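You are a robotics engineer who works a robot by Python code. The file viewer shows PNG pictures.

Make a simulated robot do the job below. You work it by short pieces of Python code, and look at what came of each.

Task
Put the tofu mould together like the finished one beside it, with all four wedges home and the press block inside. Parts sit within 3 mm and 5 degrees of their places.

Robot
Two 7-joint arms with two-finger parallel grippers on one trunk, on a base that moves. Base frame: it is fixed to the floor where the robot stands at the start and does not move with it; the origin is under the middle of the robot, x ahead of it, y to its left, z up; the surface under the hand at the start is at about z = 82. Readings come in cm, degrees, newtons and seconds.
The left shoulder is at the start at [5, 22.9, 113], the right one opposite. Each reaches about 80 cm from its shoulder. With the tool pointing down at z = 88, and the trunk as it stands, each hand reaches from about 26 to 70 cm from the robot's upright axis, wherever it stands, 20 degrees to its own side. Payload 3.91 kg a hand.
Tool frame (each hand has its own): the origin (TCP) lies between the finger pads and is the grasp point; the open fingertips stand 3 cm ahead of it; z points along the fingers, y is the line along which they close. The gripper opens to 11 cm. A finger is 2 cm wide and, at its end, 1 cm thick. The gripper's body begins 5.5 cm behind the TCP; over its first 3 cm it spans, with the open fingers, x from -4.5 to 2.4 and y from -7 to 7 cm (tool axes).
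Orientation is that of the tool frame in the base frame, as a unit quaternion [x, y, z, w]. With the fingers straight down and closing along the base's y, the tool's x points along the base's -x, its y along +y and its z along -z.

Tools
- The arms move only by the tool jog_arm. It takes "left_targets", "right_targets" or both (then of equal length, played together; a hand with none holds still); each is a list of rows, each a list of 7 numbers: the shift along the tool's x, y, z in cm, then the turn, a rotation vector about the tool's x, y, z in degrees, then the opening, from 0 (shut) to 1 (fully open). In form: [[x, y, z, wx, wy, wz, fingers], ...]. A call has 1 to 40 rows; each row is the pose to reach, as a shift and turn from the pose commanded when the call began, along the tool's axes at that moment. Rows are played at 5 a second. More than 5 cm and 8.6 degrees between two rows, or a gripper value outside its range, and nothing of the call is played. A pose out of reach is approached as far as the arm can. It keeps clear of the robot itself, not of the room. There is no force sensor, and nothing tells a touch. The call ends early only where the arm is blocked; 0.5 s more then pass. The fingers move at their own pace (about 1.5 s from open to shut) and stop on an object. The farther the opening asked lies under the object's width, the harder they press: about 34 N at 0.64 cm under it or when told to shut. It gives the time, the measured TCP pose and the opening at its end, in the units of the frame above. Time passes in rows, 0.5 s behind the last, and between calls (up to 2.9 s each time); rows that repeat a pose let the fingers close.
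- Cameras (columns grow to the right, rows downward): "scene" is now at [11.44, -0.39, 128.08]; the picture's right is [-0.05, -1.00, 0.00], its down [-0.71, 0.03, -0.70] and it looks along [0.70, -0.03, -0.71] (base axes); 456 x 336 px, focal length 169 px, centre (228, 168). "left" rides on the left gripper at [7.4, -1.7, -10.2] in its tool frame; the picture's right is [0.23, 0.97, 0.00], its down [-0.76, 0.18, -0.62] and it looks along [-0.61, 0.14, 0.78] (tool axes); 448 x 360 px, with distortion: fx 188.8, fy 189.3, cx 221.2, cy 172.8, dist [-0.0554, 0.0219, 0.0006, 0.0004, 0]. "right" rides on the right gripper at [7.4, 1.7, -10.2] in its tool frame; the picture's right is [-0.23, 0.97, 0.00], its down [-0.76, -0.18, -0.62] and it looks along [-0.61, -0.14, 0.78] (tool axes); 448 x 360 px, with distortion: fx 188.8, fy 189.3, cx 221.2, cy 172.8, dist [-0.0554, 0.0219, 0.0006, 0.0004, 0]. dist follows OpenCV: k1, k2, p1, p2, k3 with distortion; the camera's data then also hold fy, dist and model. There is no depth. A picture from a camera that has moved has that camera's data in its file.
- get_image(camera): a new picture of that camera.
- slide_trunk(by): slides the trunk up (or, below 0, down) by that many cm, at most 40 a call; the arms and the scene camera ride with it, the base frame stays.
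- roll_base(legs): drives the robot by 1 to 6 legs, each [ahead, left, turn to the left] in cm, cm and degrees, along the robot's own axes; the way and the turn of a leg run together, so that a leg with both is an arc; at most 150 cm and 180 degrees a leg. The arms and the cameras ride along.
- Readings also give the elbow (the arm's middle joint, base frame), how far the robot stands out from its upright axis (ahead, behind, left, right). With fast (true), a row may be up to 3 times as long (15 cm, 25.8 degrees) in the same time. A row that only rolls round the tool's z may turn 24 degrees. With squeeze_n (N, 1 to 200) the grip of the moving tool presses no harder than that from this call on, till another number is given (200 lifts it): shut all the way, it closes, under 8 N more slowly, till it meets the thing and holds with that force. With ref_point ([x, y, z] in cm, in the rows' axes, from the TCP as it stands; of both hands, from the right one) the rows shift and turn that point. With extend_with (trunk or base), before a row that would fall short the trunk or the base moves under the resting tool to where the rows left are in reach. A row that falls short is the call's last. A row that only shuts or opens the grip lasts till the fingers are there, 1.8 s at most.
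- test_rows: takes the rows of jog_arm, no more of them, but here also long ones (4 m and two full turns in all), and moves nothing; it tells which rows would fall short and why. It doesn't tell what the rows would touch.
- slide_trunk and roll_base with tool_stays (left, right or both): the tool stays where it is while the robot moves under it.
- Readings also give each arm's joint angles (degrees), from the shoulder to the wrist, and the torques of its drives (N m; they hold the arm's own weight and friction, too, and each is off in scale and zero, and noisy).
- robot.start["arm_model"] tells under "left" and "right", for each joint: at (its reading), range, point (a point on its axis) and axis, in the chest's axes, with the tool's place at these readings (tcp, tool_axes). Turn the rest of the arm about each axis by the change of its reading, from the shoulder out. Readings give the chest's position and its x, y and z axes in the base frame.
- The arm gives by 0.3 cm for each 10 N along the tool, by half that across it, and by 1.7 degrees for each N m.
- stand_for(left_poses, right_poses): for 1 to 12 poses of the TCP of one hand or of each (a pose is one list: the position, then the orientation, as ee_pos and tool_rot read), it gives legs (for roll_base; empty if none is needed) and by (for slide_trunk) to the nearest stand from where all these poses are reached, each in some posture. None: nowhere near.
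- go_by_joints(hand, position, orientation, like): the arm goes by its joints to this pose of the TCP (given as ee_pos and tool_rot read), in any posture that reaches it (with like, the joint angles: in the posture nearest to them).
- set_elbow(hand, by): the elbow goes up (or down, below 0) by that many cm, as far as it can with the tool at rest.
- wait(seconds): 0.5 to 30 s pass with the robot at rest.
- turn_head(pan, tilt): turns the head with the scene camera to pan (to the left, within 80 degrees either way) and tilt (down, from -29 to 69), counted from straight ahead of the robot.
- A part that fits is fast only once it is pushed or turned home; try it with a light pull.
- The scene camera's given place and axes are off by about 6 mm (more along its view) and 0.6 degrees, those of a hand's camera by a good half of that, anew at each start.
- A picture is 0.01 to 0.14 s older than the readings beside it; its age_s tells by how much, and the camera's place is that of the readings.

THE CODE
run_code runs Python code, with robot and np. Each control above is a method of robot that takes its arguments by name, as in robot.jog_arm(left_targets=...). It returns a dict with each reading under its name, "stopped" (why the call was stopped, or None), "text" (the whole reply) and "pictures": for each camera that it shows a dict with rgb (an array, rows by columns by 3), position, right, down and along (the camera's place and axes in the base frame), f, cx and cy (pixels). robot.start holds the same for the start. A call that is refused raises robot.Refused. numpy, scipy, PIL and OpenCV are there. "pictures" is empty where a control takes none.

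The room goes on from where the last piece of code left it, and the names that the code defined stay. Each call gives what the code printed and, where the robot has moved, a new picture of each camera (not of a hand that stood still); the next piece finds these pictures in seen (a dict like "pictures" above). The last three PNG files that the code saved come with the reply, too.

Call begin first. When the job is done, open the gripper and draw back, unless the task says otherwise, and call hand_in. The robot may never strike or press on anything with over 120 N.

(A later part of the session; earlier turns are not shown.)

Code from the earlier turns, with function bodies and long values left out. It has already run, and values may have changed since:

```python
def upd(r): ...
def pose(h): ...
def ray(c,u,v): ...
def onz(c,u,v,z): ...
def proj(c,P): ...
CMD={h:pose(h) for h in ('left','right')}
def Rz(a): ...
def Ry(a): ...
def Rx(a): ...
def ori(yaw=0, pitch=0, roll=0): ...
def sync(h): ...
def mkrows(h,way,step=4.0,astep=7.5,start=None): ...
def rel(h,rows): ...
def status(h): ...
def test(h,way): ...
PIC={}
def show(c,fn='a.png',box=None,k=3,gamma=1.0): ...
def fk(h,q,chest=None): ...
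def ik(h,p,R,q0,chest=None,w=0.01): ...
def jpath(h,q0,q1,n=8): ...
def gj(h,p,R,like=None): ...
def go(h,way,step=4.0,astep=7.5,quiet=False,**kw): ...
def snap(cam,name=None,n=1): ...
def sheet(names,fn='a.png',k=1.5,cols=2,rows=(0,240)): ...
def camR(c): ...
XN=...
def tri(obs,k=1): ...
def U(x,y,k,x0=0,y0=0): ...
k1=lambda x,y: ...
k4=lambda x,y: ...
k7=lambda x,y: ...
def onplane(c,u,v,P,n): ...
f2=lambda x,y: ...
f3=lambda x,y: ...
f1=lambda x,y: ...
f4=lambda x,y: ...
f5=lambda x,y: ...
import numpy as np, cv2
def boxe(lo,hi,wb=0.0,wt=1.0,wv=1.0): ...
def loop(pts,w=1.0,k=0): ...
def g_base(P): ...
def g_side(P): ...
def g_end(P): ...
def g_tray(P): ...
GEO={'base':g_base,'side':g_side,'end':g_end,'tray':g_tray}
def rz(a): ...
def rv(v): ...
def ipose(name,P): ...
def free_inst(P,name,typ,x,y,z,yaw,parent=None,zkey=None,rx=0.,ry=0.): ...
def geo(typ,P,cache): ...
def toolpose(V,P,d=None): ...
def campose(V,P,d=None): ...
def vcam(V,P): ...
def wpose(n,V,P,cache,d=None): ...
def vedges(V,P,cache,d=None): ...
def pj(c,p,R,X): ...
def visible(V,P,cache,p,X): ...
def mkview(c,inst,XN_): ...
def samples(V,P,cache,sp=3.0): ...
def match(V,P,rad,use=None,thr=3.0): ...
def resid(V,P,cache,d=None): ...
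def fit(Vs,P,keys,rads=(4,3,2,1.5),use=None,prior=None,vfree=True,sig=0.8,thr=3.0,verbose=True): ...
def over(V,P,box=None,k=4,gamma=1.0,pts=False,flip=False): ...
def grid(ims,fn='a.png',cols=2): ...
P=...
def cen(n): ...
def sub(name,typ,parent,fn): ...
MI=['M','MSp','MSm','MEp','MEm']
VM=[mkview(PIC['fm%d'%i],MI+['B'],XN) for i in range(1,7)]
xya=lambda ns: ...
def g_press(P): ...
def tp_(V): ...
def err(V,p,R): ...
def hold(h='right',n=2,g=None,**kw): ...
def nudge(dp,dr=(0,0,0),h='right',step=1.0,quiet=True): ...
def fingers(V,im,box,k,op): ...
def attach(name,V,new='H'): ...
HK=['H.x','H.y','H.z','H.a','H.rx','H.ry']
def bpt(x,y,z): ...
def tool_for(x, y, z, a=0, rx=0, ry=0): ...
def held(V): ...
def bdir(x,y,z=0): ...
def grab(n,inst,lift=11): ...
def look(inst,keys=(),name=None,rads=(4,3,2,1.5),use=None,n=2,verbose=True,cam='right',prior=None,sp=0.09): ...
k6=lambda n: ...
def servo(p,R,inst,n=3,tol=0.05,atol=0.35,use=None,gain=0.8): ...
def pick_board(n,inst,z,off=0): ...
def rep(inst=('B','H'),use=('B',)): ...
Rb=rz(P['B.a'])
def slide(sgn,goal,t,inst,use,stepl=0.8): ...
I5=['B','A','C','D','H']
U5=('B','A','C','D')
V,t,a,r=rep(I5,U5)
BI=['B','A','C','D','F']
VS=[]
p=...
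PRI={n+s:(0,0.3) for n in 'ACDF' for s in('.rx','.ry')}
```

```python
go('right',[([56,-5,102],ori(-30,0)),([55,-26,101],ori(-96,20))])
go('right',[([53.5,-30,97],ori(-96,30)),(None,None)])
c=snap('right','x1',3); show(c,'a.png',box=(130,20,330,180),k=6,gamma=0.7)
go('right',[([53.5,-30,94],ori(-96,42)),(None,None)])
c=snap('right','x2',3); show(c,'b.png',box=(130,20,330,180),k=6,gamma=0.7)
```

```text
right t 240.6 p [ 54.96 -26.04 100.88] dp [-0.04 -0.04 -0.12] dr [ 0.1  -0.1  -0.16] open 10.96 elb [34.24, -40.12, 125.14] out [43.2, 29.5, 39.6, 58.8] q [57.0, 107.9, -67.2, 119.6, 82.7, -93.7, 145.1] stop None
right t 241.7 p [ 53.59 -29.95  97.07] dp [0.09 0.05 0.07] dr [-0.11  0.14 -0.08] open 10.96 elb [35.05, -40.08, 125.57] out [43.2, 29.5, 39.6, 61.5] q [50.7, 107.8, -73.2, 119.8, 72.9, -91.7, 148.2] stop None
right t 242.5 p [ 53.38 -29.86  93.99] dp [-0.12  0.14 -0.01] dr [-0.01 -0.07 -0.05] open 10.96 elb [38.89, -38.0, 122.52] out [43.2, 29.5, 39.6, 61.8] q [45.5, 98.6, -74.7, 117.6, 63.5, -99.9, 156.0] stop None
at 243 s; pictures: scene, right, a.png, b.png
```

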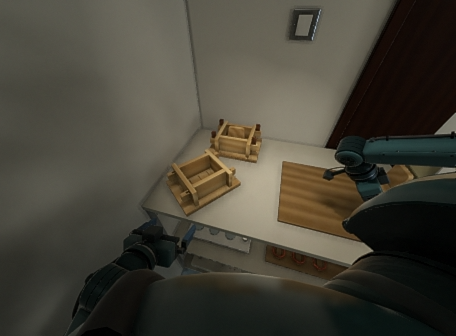

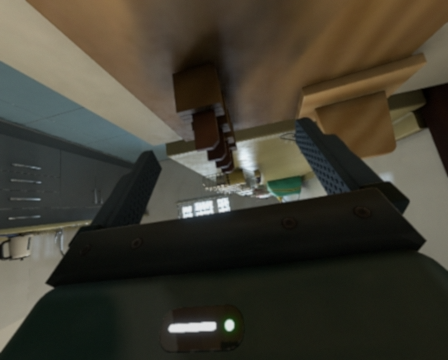

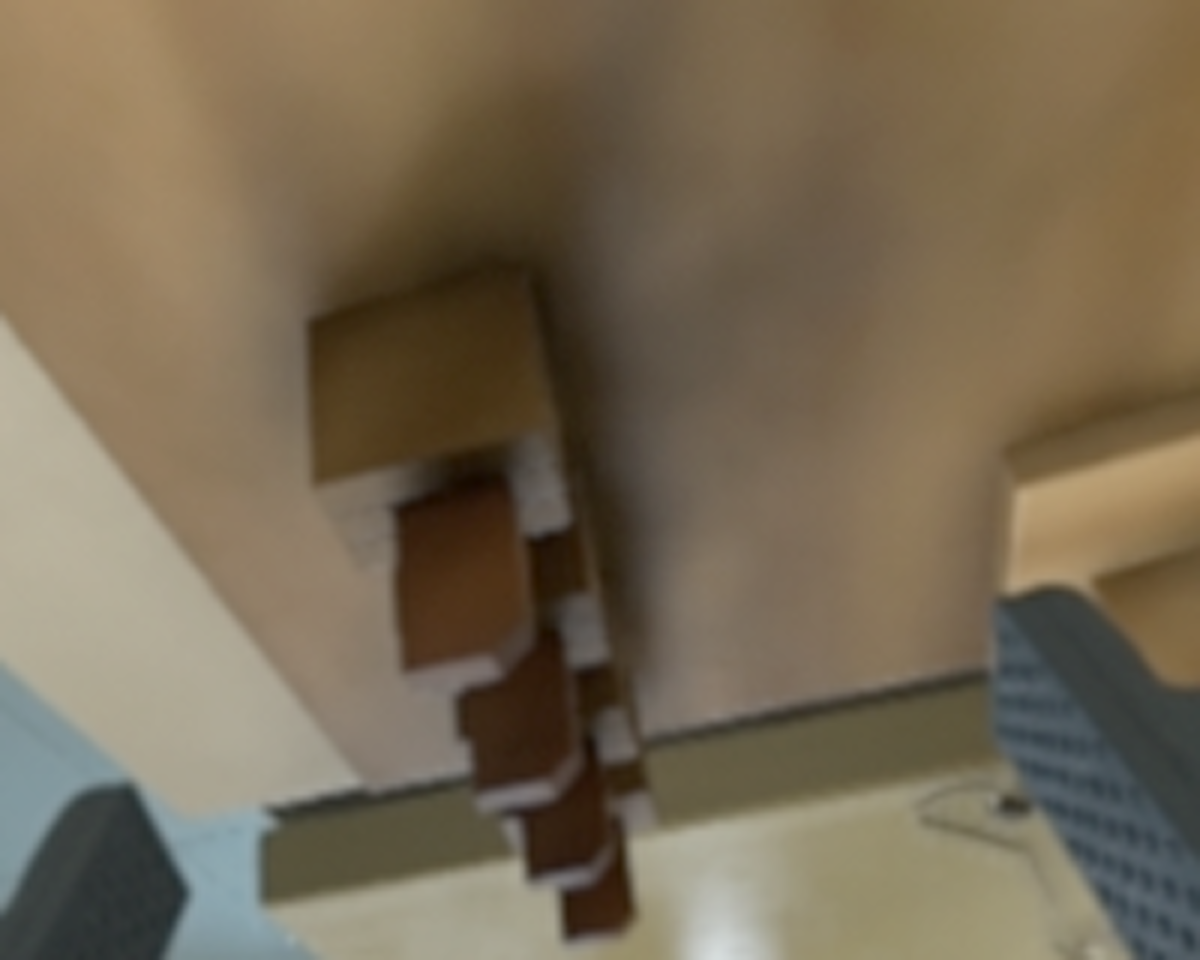

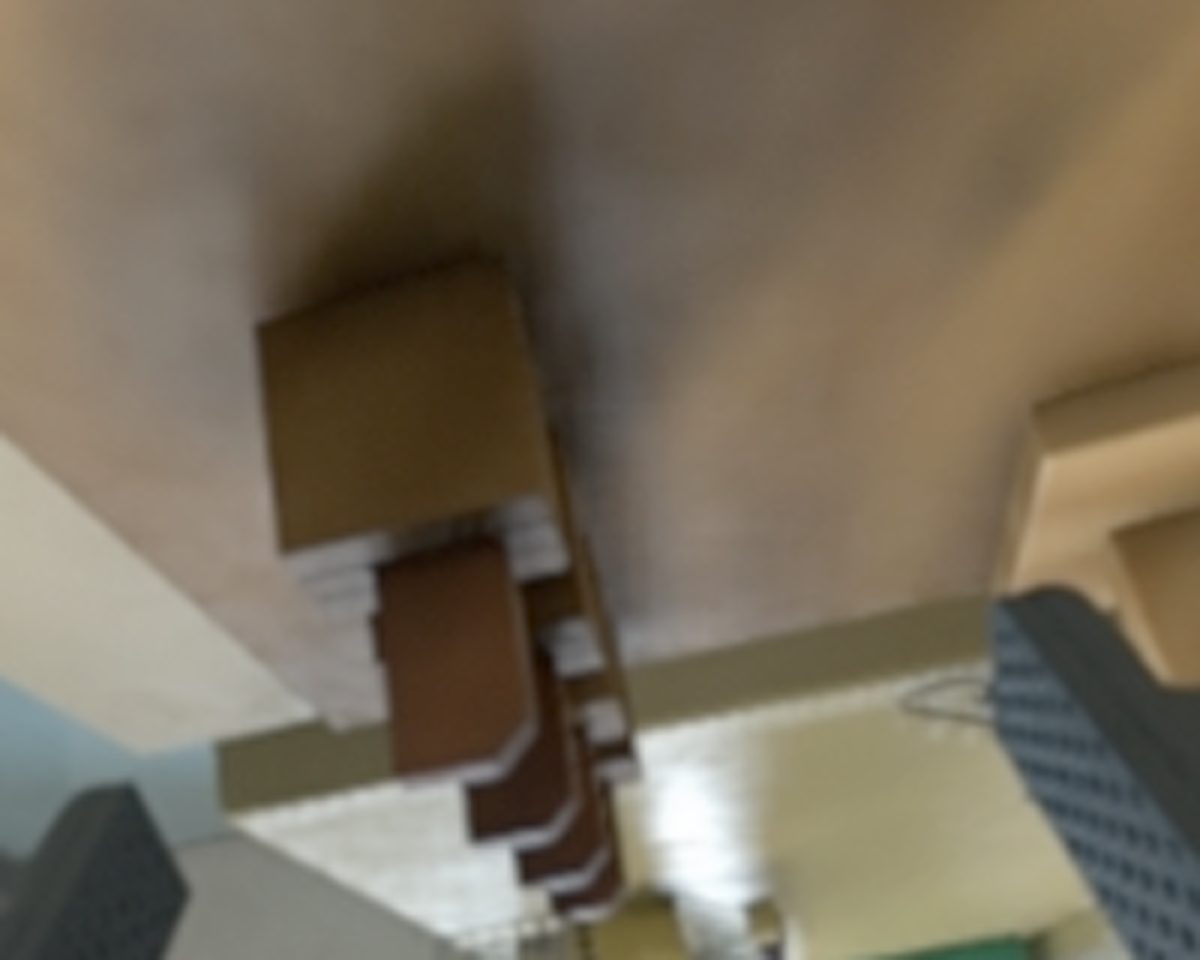

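```python
go('right',[([54,-28,100],ori(-96,25))])
def rect(V,t,R,xr,zr,y,res=0.02,gamma=0.7):
    xs=np.arange(*xr,res); zs=np.arange(zr[1],zr[0],-res); X,Z=np.meshgrid(xs,zs)
    W=t+np.stack([X.ravel(),np.full(X.size,y),Z.ravel()],1)@R.T
    uv=proj(vcam(V,P),W).astype(np.float32)
    im=cv2.remap(V['c']['rgb'],uv[:,0].reshape(X.shape),uv[:,1].reshape(X.shape),cv2.INTER_CUBIC)
    im=(255*(im/255.)**gamma).astype(np.uint8)
    for x in range(int(np.ceil(xr[0])),int(np.ceil(xr[1]))):
        u=int((x-xr[0])/res); cv2.putText(im,str(x),(u-5,12),0,0.4,(0,0,255))
        for z in range(int(np.ceil(zr[0])),int(np.ceil(zr[1]))):
            v=int((zr[1]-z)/res); cv2.drawMarker(im,(u,v),(0,255,255),0,5); cv2.putText(im,str(z),(0,v+4),0,0.4,(0,0,255))
    return im
t,R=ipose('M',P)
grid([rect(VM[i],t,R,(-12.5,-5.5),(-0.5,11.5),6.1,res=0.016) for i in (0,4,5)],cols=3)
print(R.T@(VM[5]['c']['position']-t))
x1=lambda x,y:('x1',*U(x,y,6,130,20)); x2=lambda x,y:('x2',*U(x,y,6,130,20)); w5=lambda x,y:('w5',*U(x,y,5,60,0)); w3=lambda x,y:('w3',*U(x,y,5,140,10)); w1=lambda x,y:('w1',*U(x,y,5,120,10))
for n,o in {'W1 top n+':[x1(404,671),x2(393,777),w5(107,124),w3(80,199)],'W1 top f+':[x1(494,653),x2(490,757),w5(192,124)],'hold top n+':[x1(316,485),x2(282,553)],'hold top f+':[x1(548,428),x2(548,492),w5(327,84),w3(242,139),w1(843,316)],'W2 top n+':[x1(476,793),x2(471,841),w5(190,379),w3(151,432)],'W3':[x1(527,876),w5(251,569),w3(213,622)],'W4':[x1(565,940),w5(298,729),w3(268,783)]}.items():
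    print(n,*tri(o))
```

```text
right t 243.6 p [ 54.01 -28.12 100.  ] dp [ 0.01 -0.12  0.  ] dr [ 0.39 -0.1   0.04] open 10.96 elb [33.86, -40.3, 125.41] out [43.2, 29.5, 39.6, 60.1] q [55.9, 109.4, -69.9, 120.8, 78.7, -94.1, 145.3] stop None
[-10.99  24.75   8.58]
W1 top n+ [ 50.35 -33.48  90.95] [0.55 1.07 0.87 1.06]
W1 top f+ [ 51.94 -33.53  91.01] [0.83 1.44 1.1 ]
hold top n+ [ 49.35 -32.5   87.38] [0.38 0.42]
hold top f+ [ 53.48 -32.82  87.48] [0.76 0.09 1.09 2.37 3.19]
W2 top n+ [ 49.9  -38.07  90.96] [0.32 0.24 0.67 0.56]
W3 [ 49.52 -42.53  90.99] [0.23 0.71 0.6 ]
W4 [ 49.12 -47.05  91.09] [0.33 0.98 0.67]
at 244 s; pictures: scene, right, a.png
```

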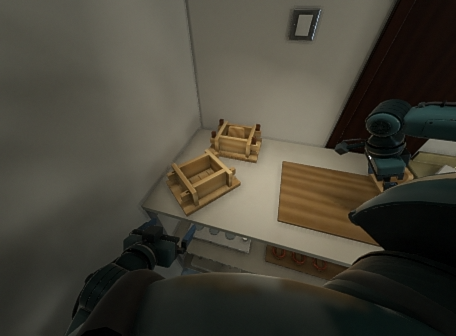

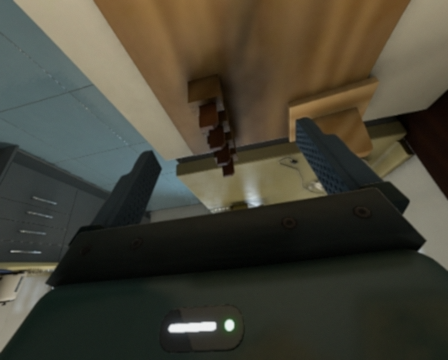

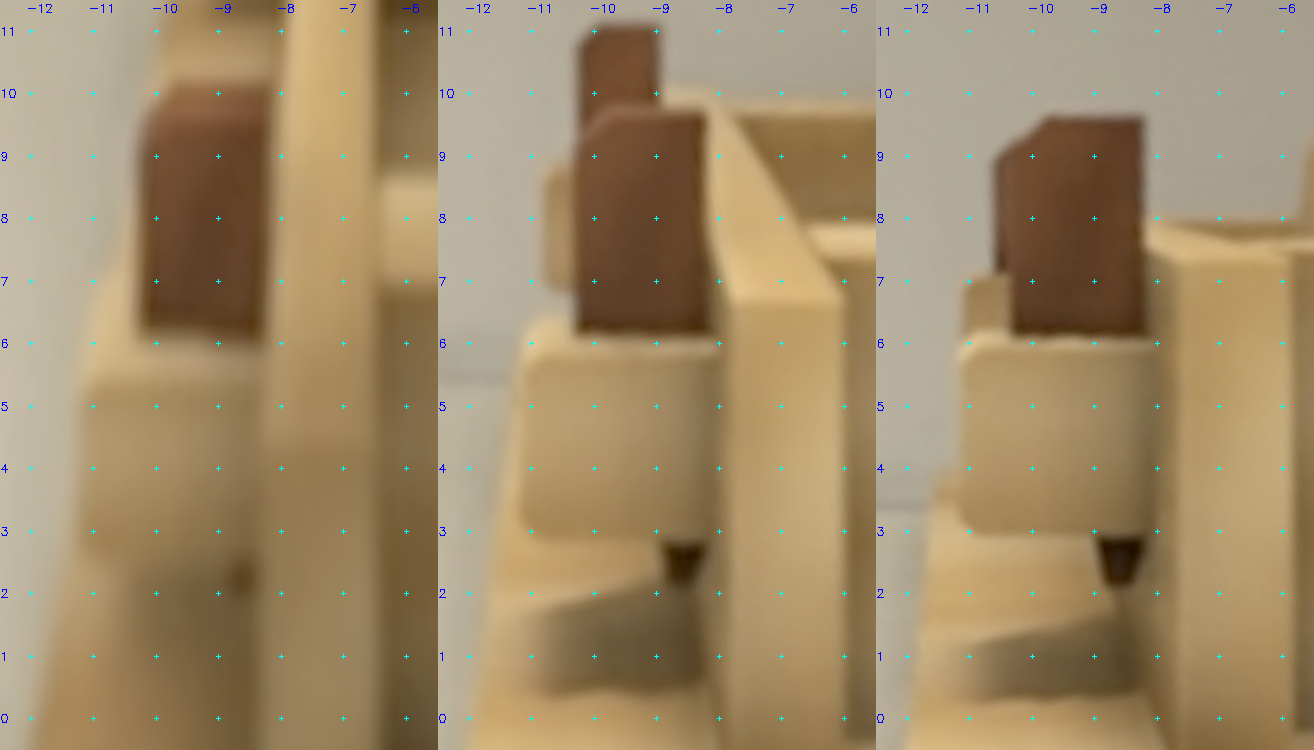

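```python
def g_wedge(P):
    t=P['wT']/2; H=P['wH']; W=P['wW']; c=P['wC']; L=P['wL']
    o=[(0,0),(0,H),(W-c,H),(W,H-c),(W,0),(P['wS'],0),(P['wS2'],-L+0.8),(0.6,-L),(0.2,-L),(0,-L+0.8)]
    ww=[1,1,1,1,0.3,1,0.3,0.3,0.3,1]; E=[]
    for i,(a,w) in enumerate(zip(o,ww)):
        b=o[(i+1)%len(o)]
        for y in(-t,t): E.append(((a[0],y,a[1]),(b[0],y,b[1]),w,0))
        if i in(1,2,3,4,7,8): E.append(((a[0],-t,a[1]),(a[0],t,a[1]),1 if i<4 else 0.3,0))
    return E,[((0,-t,0),(W,t,H-c)),((0,-t,0),(W-c,t,H)),((0,-t,-L+0.8),(P['wS2'],t,0)),((0.2,-t,-L),(0.6,t,0))]
def g_hold(P):
    lo,hi=(-P['oL'],-P['oW'],-4.1),(P['oL'],P['oW'],0); return boxe(lo,hi,wb=0,wv=0.5),[(lo,hi)]
GEO.update(wedge=g_wedge,hold=g_hold)
P.update(wT=0.6,wH=3.55,wW=2.1,wC=0.55,wL=3.95,wS=1.0,wS2=0.78,oL=2.08,oW=1.2,oz=87.43,mwX=8.2,mwZ=6.05)
WI=[];OI=[]
for i in range(4):
    c_=np.array([50.32,-33.78,0])+rz(-5.8)@[0,-4.53*i,0]
    free_inst(P,'W%d'%i,'wedge',c_[0],c_[1],87.43,-5.8); WI.append('W%d'%i)
    c_=c_+rz(-5.8)@[1.0,0,0]
    free_inst(P,'O%d'%i,'hold',c_[0],c_[1],0,-5.8,zkey='oz'); OI.append('O%d'%i)
MW=[]
for sx in(1,-1):
    for sy in(1,-1):
        n='MW%d%d'%(sx,sy); MW.append(n)
        sub(n,'wedge','M',lambda P,sx=sx,sy=sy:(np.array([sx*P['mwX'],sy*P['gC'],P['mwZ']]),rz(0 if sx>0 else 180)))
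for V in VM: V['inst']=MI+['B','MP']+MW
fit(VM,P,['wT','wH','wW','wC','mwX','mwZ','wL'],rads=(2,1.5,1.5),use=MW,vfree=False,prior={'mwZ':(6.05,0.02)})
c_=tri([w5(761,437),w3(679,396),w1(543,655)]); d_=tri([w5(1191,408),w3(1172,232),w1(607,923)]); e_=tri([w5(786,722),w3(737,705),w1(270,712)]); print(c_,d_,e_)
print(tri([w5(838,575),w3(781,522)]),tri([w5(1115,560),w3(1105,427)]),tri([w5(1140,683),w3(1270,480)]))
pc=(d_[0]+e_[0])/2
free_inst(P,'PB','press',pc[0],pc[1],0,-5.8,zkey='rz')
VW=[mkview(PIC[n],WI+OI+['R','PB']+(['S2'] if n[0]!='x' else []),XN) for n in ['w1','w2','w3','w4','w5','w6','w7','k2','k3','x1','x2']]
fit(VW,P,[n+s for n in WI+OI for s in('.x','.y')]+['oz','oL','oW'],rads=(3,2.5,2),vfree=False,use=WI+OI)
grid([over(VW[i],P,box=(80,0,380,200),k=2.2,gamma=0.7) for i in (0,1,2,4,5,6,9,10)])
```

```text
n 351 med|r| 0.19 wT=0.630(0.02) wH=3.600(0.03) wW=2.117(0.02) wC=0.520(0.04) mwX=8.229(0.02) mwZ=6.052(0.02) wL=3.934(0.11)
(array([ 62.41, -41.72,  84.45]), array([0.08, 1.39, 1.05])) (array([ 75.21, -41.57,  84.41]), array([0.67, 1.58, 0.5 ])) (array([ 62.5 , -51.42,  84.46]), array([0.19, 1.19, 1.28]))
(array([ 64.57, -46.05,  84.78]), array([0.44, 0.48])) (array([ 73.36, -45.89,  85.08]), array([0.75, 0.86])) (array([ 71.78, -45.61,  93.36]), array([0.57, 0.72]))
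n 1621 med|r| 0.50 W0.x=50.330(0.02) W0.y=-33.788(0.01) W1.x=49.895(0.02) W1.y=-38.278(0.01) W2.x=49.446(0.02) W2.y=-42.769(0.02) W3.x=48.983(0.02) W3.y=-47.212(0.02) O0.x=51.257(0.02) O0.y=-33.873(0.01) O1.x=50.816(0.02) O1.y=-38.360(0.01) O2.x=50.348(0.02) O2.y=-42.830(0.01) O3.x=49.850(0.02) O3.y=-47.278(0.02) oz=87.556(0.01) oL=2.077(0.01) oW=1.210(0.01)
at 244 s; pictures: a.png
```

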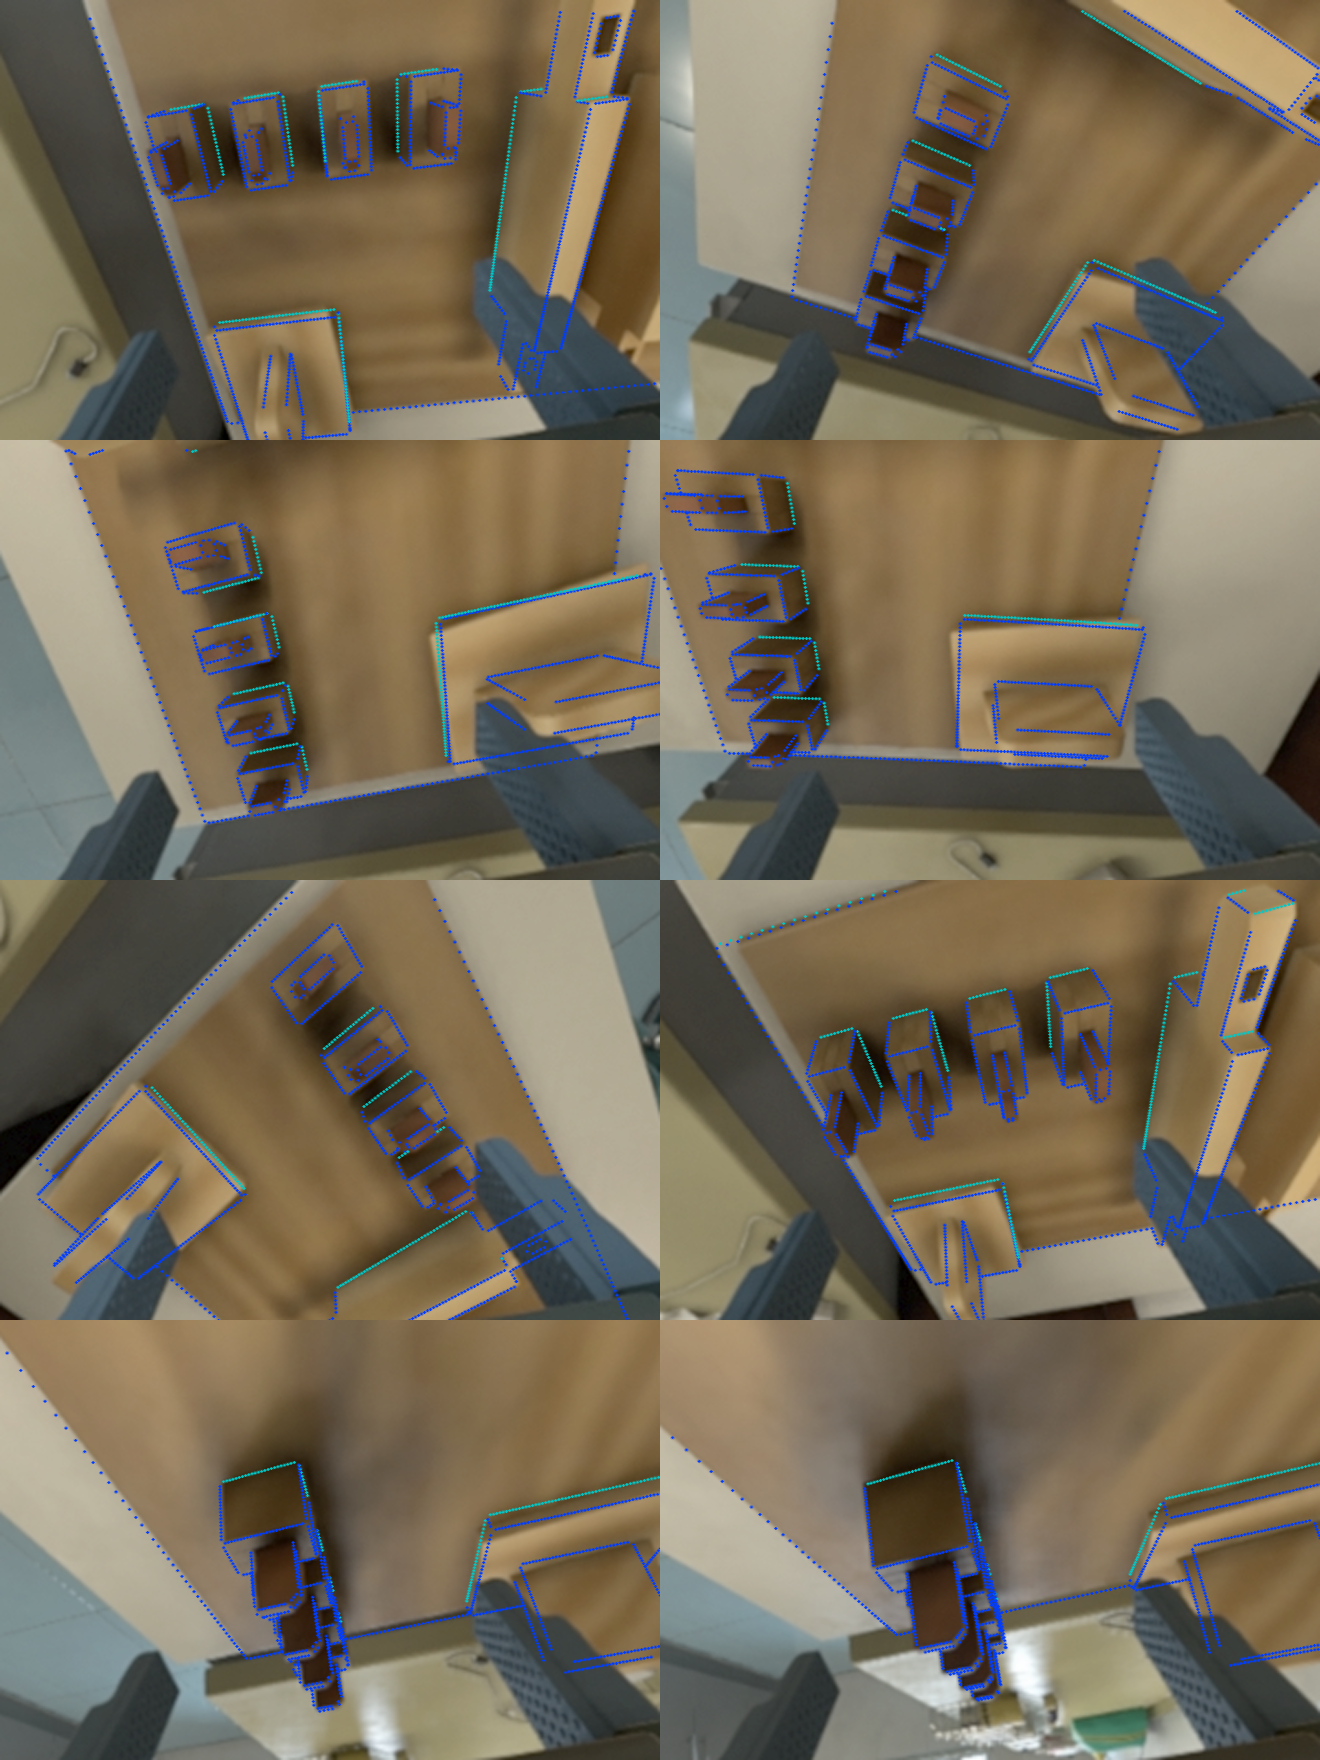

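```python
P.update({'PB.a':0.6,'pL':6.39,'pW':4.86,'pHL':4.4,'pH':10.3})
fit(VW,P,xya(['PB'])+['pL','pW','pT','pHL','pHT','pH'],rads=(5,4,3,2),vfree=False,use=['PB'])
fit(VW,P,xya(['PB'])+['pL','pW','pT','pHL','pHT','pH']+[n+s for n in WI for s in('.x','.y','.z','.a','.rx','.ry')]+[n+s for n in OI for s in('.x','.y')]+['oz','oL','oW'],rads=(2.5,2,1.5),prior={n+s:(0 if s!='.a' else -5.8,1.0) for n in WI for s in('.rx','.ry','.a')})
fit(VM,P,['MP.x','MP.y','MP.z','MP.a'],rads=(5,4,3,2),vfree=False,use=['MP'])
grid([over(VW[i],P,box=(80,0,380,200),k=2.2,gamma=0.7) for i in (2,3,4,5)]+[over(VM[i],P,box=(80,0,380,200),k=2.2,gamma=0.7) for i in (2,3)])
```

```text
n 970 med|r| 0.44 PB.x=68.756(0.01) PB.y=-46.473(0.01) PB.a=0.663(0.13) pL=6.446(0.01) pW=4.880(0.01) pT=1.405(0.02) pHL=4.177(0.02) pHT=1.446(0.02) pH=9.928(0.02)
n 4298 med|r| 0.17 PB.x=68.757(0.02) PB.y=-46.478(0.02) PB.a=0.710(0.13) pL=6.439(0.01) pW=4.917(0.01) pT=1.403(0.03) pHL=4.133(0.02) pHT=1.475(0.02) pH=9.865(0.03) W0.x=50.346(0.03) W0.y=-33.738(0.03) W0.z=87.505(0.03) W0.a=-5.993(0.69) W0.rx=-0.162(0.54) W0.ry=-0.911(0.58) W1.x=49.886(0.03) W1.y=-38.229(0.04) W1.z=87.525(0.03) W1.a=-5.731(0.73) W1.rx=-0.224(0.60) W1.ry=-0.660(0.58) W2.x=49.440(0.03) W2.y=-42.702(0.04) W2.z=87.498(0.05) W2.a=-5.680(0.78) W2.rx=0.034(0.65) W2.ry=-1.042(0.57) W3.x=48.992(0.03) W3.y=-47.168(0.04) W3.z=87.525(0.05) W3.a=-5.621(0.76) W3.rx=-0.096(0.64) W3.ry=-0.742(0.58) O0.x=51.232(0.01) O0.y=-33.836(0.01) O1.x=50.781(0.02) O1.y=-38.315(0.01) O2.x=50.319(0.02) O2.y=-42.797(0.01) O3.x=49.850(0.02) O3.y=-47.278(0.02) oz=87.532(0.02) oL=2.077(0.01) oW=1.216(0.01)
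n 257 med|r| 0.43 MP.x=-0.044(0.03) MP.y=0.030(0.04) MP.z=-0.031(0.04) MP.a=-0.469(0.34)
at 244 s; pictures: a.png
```

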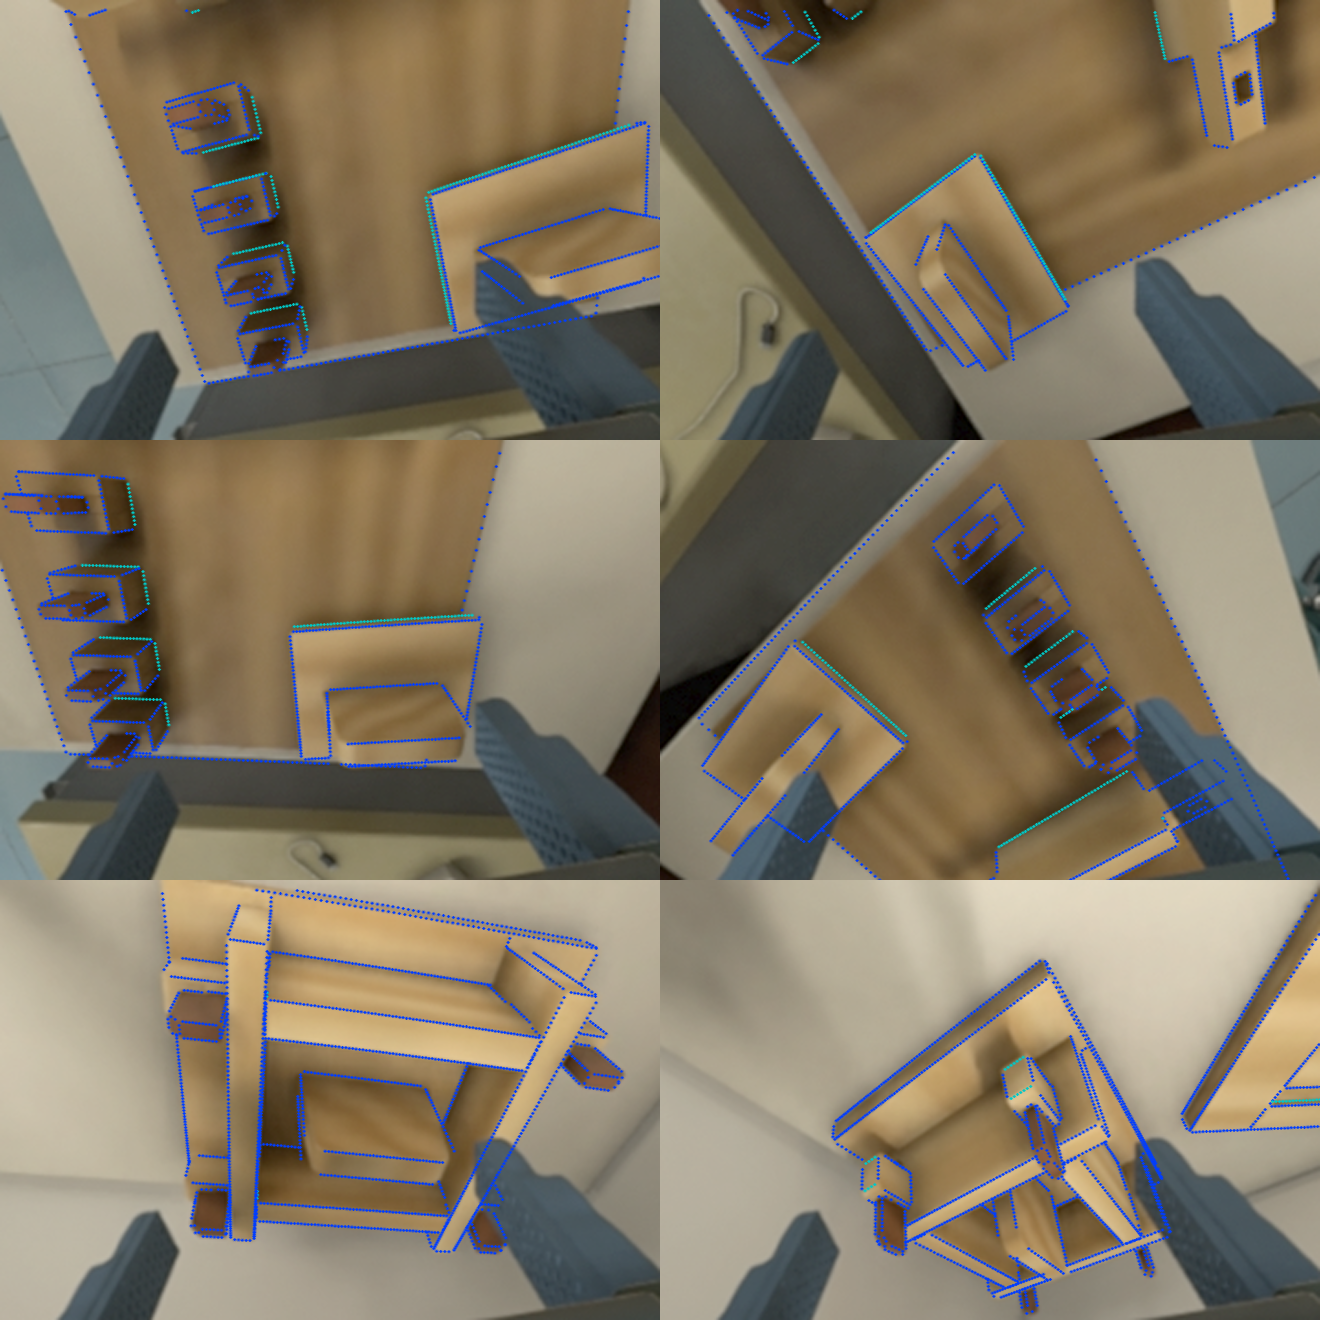

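```python
def wedge_inst(i): return WI[i:]+OI+['R','PB']
def reach_wedge(i):
    n=WI[i]; t,R=ipose(n,P); Rg=ori(-5.8)
    tg=t+rz(-5.8)@[1.2,0,0]; tg[2]=95.5
    go('right',[(tg+[0,0,3],Rg,0.22,4),(tg,Rg,0.22,2),(None,None)])
    V=look(wedge_inst(i),verbose=False); e,a=err(V,tg,Rg); print('hover err',e,a)
    assert abs(e).max()<0.45
    p,R=CMD['right']; tg[2]=91.75
    go('right',[([p[0]-e[0],p[1]-e[1],tg[2]],None,None,1.5),(None,None)])
    return servo(tg,Rg,wedge_inst(i),n=4,tol=0.07,atol=0.35)
go('right',[([54,-31,101],ori(-5.8),0.22)])
V=reach_wedge(0)
grid([over(V,P,box=(60,20,340,230),k=4,gamma=0.7)],cols=1)
```

```text
right t 246.6 p [ 53.86 -30.89 100.9 ] dp [-0.14  0.11 -0.1 ] dr [ 0.45 -0.14  0.07] open 2.37 elb [26.68, -41.73, 127.45] out [43.2, 29.5, 39.6, 62.6] q [62.8, 123.1, -77.5, 113.0, 99.8, -74.4, 31.0] stop None
right t 247.9 p [ 51.47 -33.7   95.47] dp [-0.07  0.16 -0.03] dr [ 0.34 -0.13 -0.04] open 2.37 elb [25.66, -42.14, 127.25] out [43.2, 29.5, 39.6, 63.4] q [63.7, 125.2, -90.3, 113.2, 96.1, -63.8, 27.3] stop None
hover err [-0.05  0.06 -0.01] [ 0.32 -0.19 -0.1 ]
right t 248.9 p [ 51.41 -33.83  91.7 ] dp [-0.18  0.09 -0.05] dr [ 0.34 -0.13 -0.04] open 2.37 elb [27.14, -41.76, 126.86] out [43.2, 29.5, 39.6, 63.4] q [62.9, 121.9, -96.2, 111.3, 93.6, -57.3, 28.3] stop None
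  err [-0.08 -0.09 -0.04] [ 0.26 -0.16 -0.13] meas [-0.13  0.03 -0.05] n 356
  err [ 0.02  0.   -0.06] [-0.18  0.14 -0.2 ] meas [ 0.01 -0.07  0.01] n 354
at 250 s; pictures: scene, right, a.png
```

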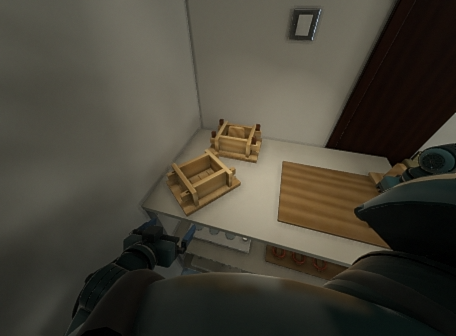

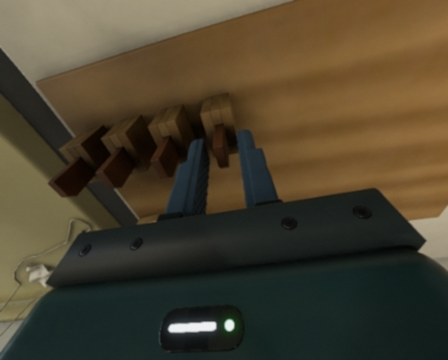

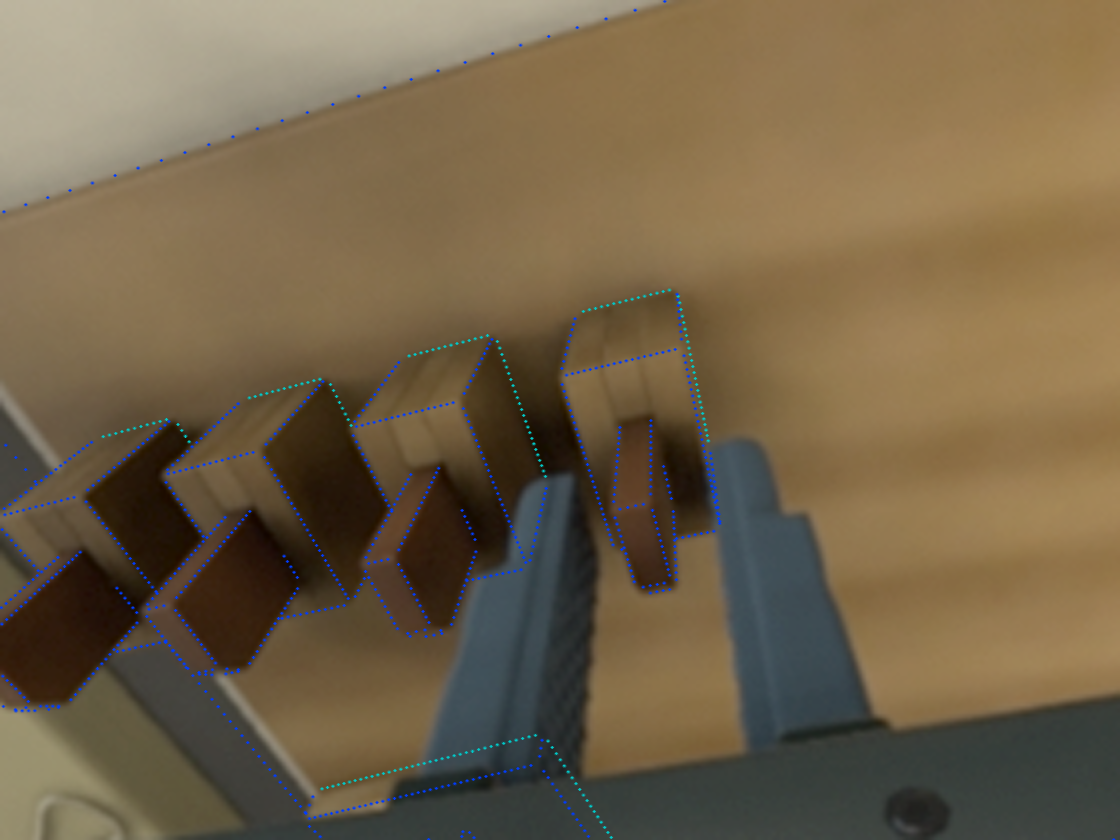

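```python
def grab_wedge(i):
    n=WI[i]; inst=wedge_inst(i)
    hold(n=1,g=0.1); hold(n=1,g=0.0); hold(n=3); status('right')
    V1=look(inst,use=[x for x in inst if x!=n],verbose=False); attach(n,V1)
    P['H.a']=0; P['H.rx']=0; P['H.y']=0.03
    p,R=CMD['right']
    go('right',[(p+[0,0,4.5],None,None,0.75),(p+[0,0,10],None,None,2),(None,None)])
    pr={'H.x':(P['H.x'],0.06),'H.z':(P['H.z'],0.05),'H.rx':(0,0.5),'H.ry':(P['H.ry'],0.8),'H.a':(0,0.2),'H.y':(0.03,0.05)}
    V2=look([x for x in inst if x!=n]+['H'],HK,prior=pr,rads=(3,2,1.5))
    return V1,V2
V1,V2=grab_wedge(0)
grid([over(V2,P,box=(170,70,280,180),k=6,gamma=0.7),cv2.resize((255*(V2['c']['rgb'][70:180,170:280]/255)**0.7).astype(np.uint8),None,fx=6,fy=6,interpolation=cv2.INTER_CUBIC)])
```

```text
right t 251.5 p [ 51.56 -33.97  91.77] dp [-0.1  -0.12 -0.01] dr [ 0.04  0.12 -0.27] open 0.58 elb [27.46, -41.97, 126.98] out [43.2, 29.5, 39.6, 63.4] q [62.6, 121.5, -95.9, 111.2, 93.3, -57.8, 28.9] stop None
in hand [-1.21  0.01 -4.21] 0.0034472895372655767 [-0.06 -0.99 -0.  ]
right t 253.7 p [ 51.66 -33.93 101.84] dp [ 0.   -0.08  0.06] dr [ 0.04  0.12 -0.27] open 0.58 elb [23.78, -41.86, 128.26] out [43.2, 29.5, 39.6, 63.5] q [63.8, 129.1, -79.0, 113.8, 101.2, -74.9, 25.7] stop None
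n 367 med|r| 0.15 H.x=-1.196(0.05) H.y=0.048(0.03) H.z=-4.203(0.05) H.a=-0.002(0.20) H.rx=-0.082(0.45) H.ry=-0.827(0.73)
at 254 s; pictures: scene, right, a.png
```

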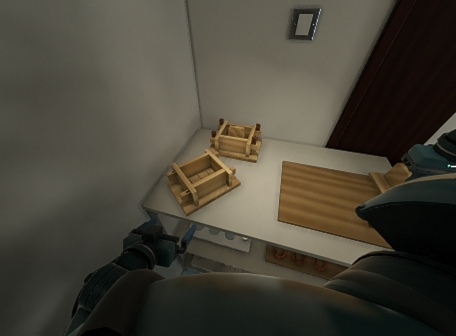

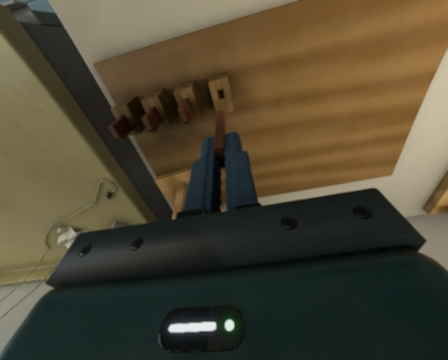

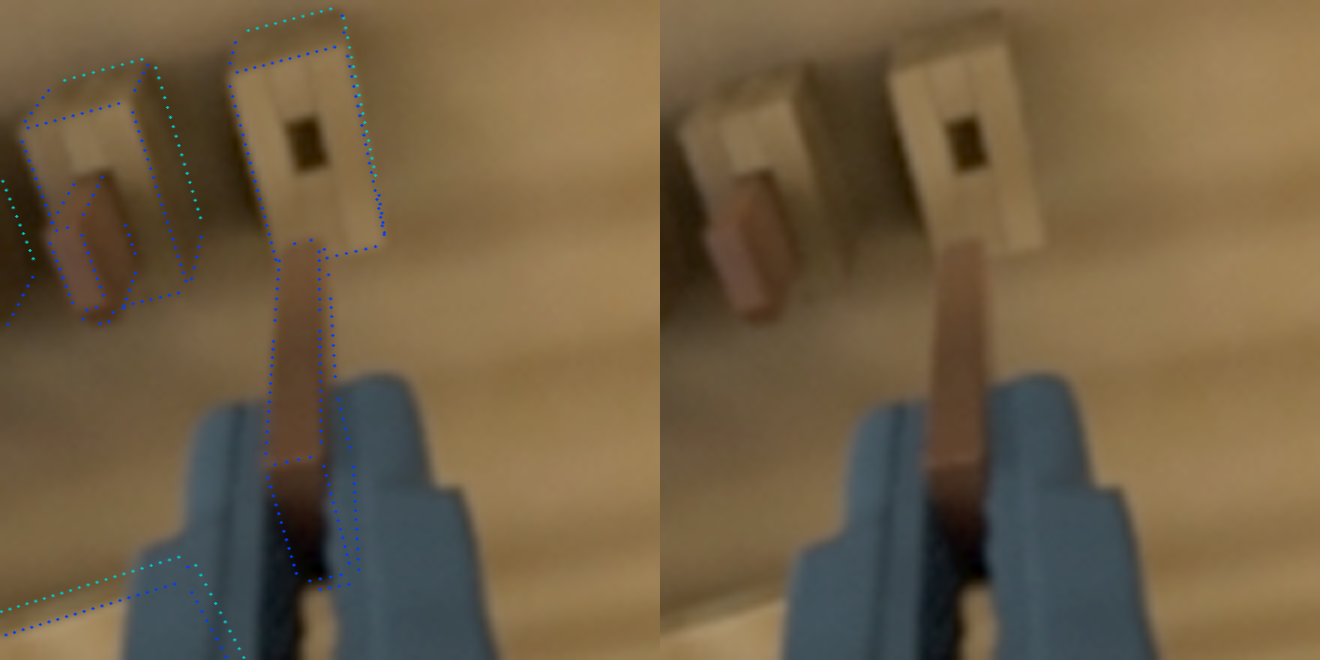

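```python
P.update({'A.z':-0.62,'C.z':-0.62,'A.ry':0,'C.ry':0})
def hole(side,sx):
    t,R=ipose(side,P); tb,Rb_=ipose('B',P); return Rb_.T@(t+R@np.array([sx*8.64,0,P['tZ1']])-tb)
def tip(V):
    t,R=wpose('H',V,P,{}); tb,Rb_=ipose('B',P); return Rb_.T@(t+R@np.array([0.4,0,-P['wL']])-tb)
for s in 'AC':
    for sx in(1,-1): print(s,sx,hole(s,sx))
h=hole('A',1)
tg,Rg=tool_for(8.3,h[1],12.3,0); print(tg)
test('right',[([56,-10,104],ori(-15)),([tg[0],tg[1],103],Rg),(tg,Rg),(tg-[0,0,7],Rg)])
go('right',[([53,-28,104],None,None,3),([58,0,104],ori(-25),None,4),([tg[0],tg[1],103],Rg,None,3),(None,None)])
go('right',[(tg,Rg,None,1),(None,None)])
IW=BI+['H']+MI
V,t,a,r=rep(IW,BI); print('tip',tip(V),'hole',h)
grid([over(V,P,k=3,gamma=0.8)],cols=1)
```

```text
A 1 [8.69 5.84 5.99]
A -1 [-8.59  5.89  5.99]
C 1 [ 8.6  -5.78  5.99]
C -1 [-8.68 -5.76  5.99]
[ 68.87  22.98 100.62]
every row is in reach
right t 258.3 p [ 68.85  23.   103.05] dp [-0.02  0.02  0.05] dr [ 0.41 -0.1   0.01] open 0.58 elb [51.06, -1.27, 117.15] out [69.1, 29.5, 39.6, 37.7] q [83.1, 18.0, -65.1, 43.4, 69.7, -99.8, 100.8] stop None
right t 259.3 p [ 68.73  22.93 100.59] dp [-0.14 -0.05 -0.03] dr [-0.16  0.01  0.01] open 0.58 elb [51.26, -1.31, 116.03] out [69.1, 29.5, 39.6, 37.6] q [80.8, 17.7, -65.4, 43.4, 68.6, -97.9, 100.8] stop None
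held [ 8.17  5.79 12.32] -0.13 [-0.16 -0.1 ] | meas-cmd [-0.07 -0.13 -0.03] vis-meas [-0.07  0.1   0.04] tq [17.79, -0.13, 3.57, 2.22, 0.12, 0.02, 0.14]
tip [8.58 5.78 8.38] hole [8.69 5.84 5.99]
at 259 s; pictures: scene, right, a.png
```

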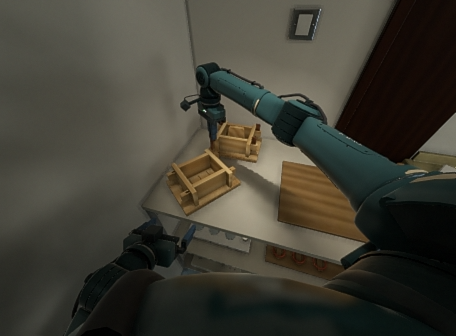

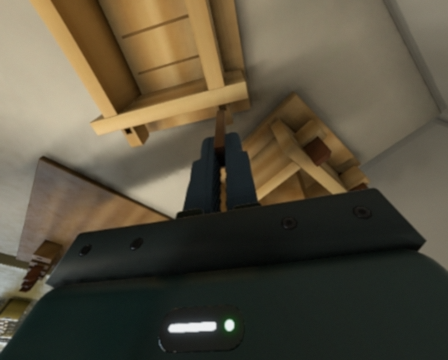

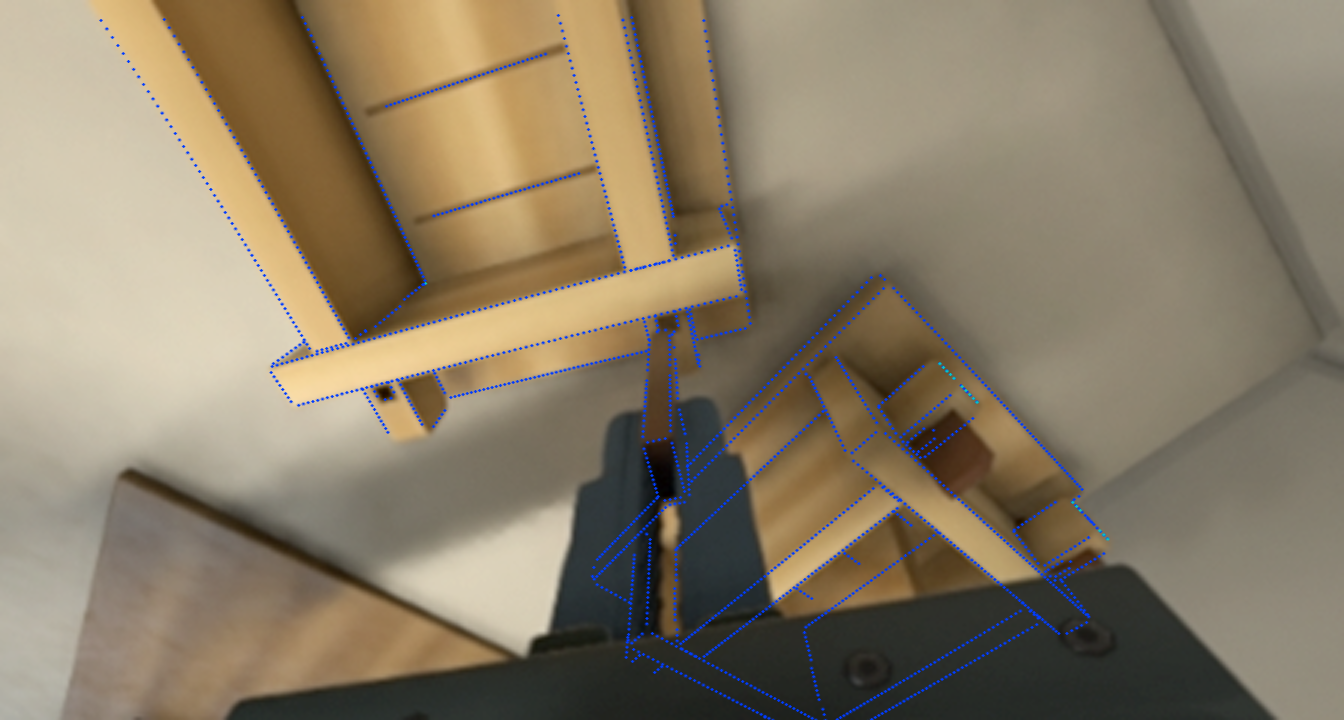

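```python
def repw(inst,use=None):
    V,t,a,r=rep(inst,use or BI); q=tip(V); print('   tip',q); return V,q,t
def aim(goal,inst,q,n=5,tol=(0.1,0.04,0.15),use=None):
    V=None
    for i in range(n):
        e=np.array(goal)-q
        if V is not None and (abs(e)<tol).all(): break
        g=1.0 if i==0 else 0.7
        nudge(bdir(*(g*e)),step=0.5); V,q,t=repw(inst,use)
    return V,q,t
V,q,t=aim([8.68,h[1],6.45],IW,tip(V))
grid([over(V,P,box=(170,60,280,170),k=6,gamma=0.7),cv2.resize((255*(V['c']['rgb'][60:170,170:280]/255)**0.7).astype(np.uint8),None,fx=6,fy=6,interpolation=cv2.INTER_CUBIC)])
```

```text
held [ 8.33  5.8  10.46] -0.11 [-0.09 -0.16] | meas-cmd [-0.05 -0.07 -0.12] vis-meas [-0.03 -0.    0.17] tq [17.7, 0.13, 3.71, 2.49, 0.08, 0.03, 0.15]
   tip [8.74 5.79 6.52]
held [ 8.25  5.85 10.39] -0.06 [-0.1  -0.12] | meas-cmd [-0.16 -0.02 -0.06] vis-meas [ 0.04 -0.05  0.11] tq [17.69, 0.19, 3.36, 1.89, 0.04, 0.01, 0.09]
   tip [8.66 5.84 6.46]
at 261 s; pictures: scene, right, a.png
```

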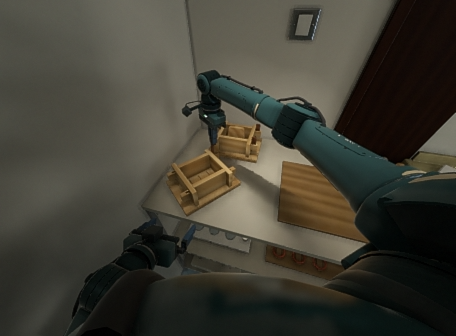

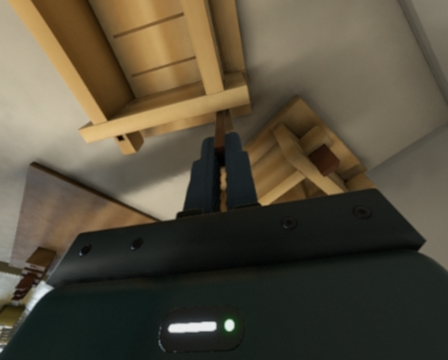

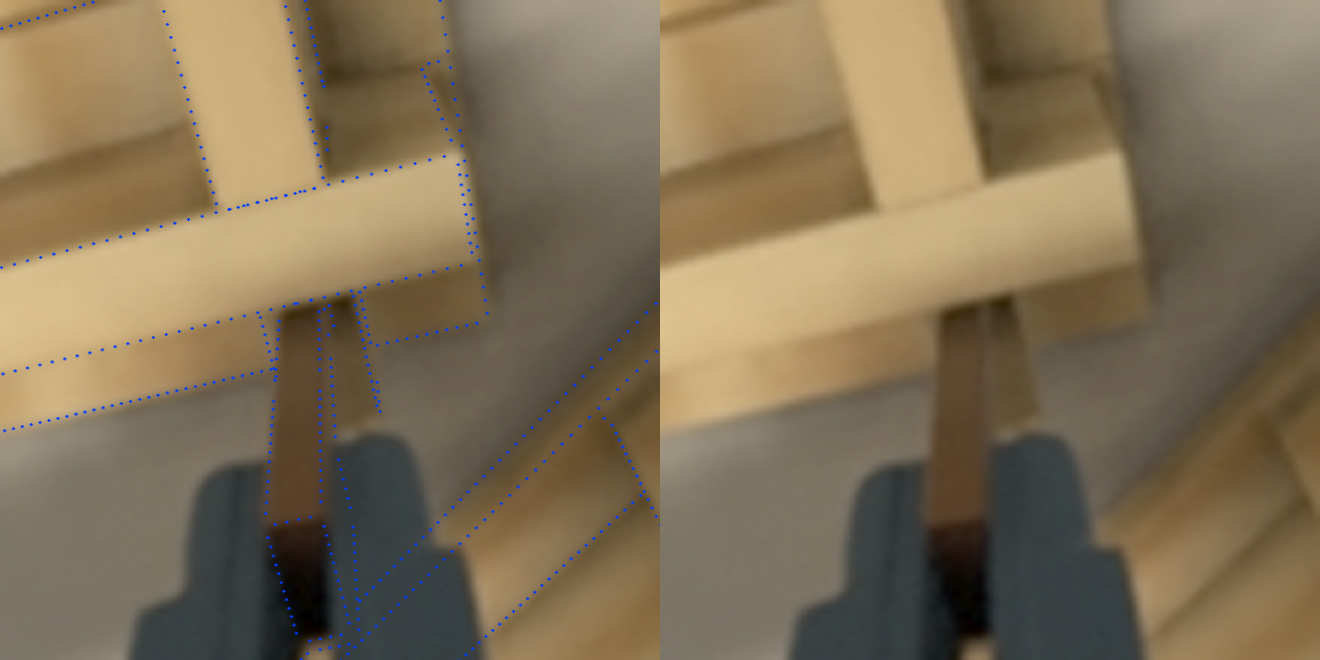

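```python
def toprow(V):
    im=V['im'].sum(0); pr=im[136:160,217:223].mean(1); g=-(pr[2:]-pr[:-2]); j=g.argmax(); j=min(max(j,1),len(g)-2)
    return round(137+j+0.5*(g[j-1]-g[j+1])/(g[j-1]-2*g[j]+g[j+1]),2)
print(toprow(V2),toprow(V))
def down(d,inst,dx=0,dy=0,step=0.25):
    nudge(bdir(dx,dy,-d),step=step); V,q,t=repw(inst); lag=(pose('right')[0]-CMD['right'][0])[2]; print('   toprow',toprow(V),'lag %.2f'%lag); return V,q,t,lag
V,q,t,lag=down(0.55,IW)
V,q,t,lag=down(0.4,IW)
```

```text
147.08 146.45
held [8.16 5.83 9.84] -0.07 [-0.06 -0.13] | meas-cmd [-0.17 -0.07  0.08] vis-meas [-0.02  0.01  0.01] tq [17.93, 0.45, 3.67, 2.02, 0.1, 0.03, 0.1]
   tip [8.57 5.83 5.91]
   toprow 146.51 lag 0.08
held [8.19 5.85 9.41] -0.1 [-0.16 -0.12] | meas-cmd [-0.12 -0.14 -0.01] vis-meas [-0.05  0.08  0.07] tq [18.0, -0.08, 3.32, 1.7, 0.11, 0.04, 0.06]
   tip [8.6  5.84 5.48]
   toprow 146.54 lag -0.01
at 263 s; pictures: scene, right
```

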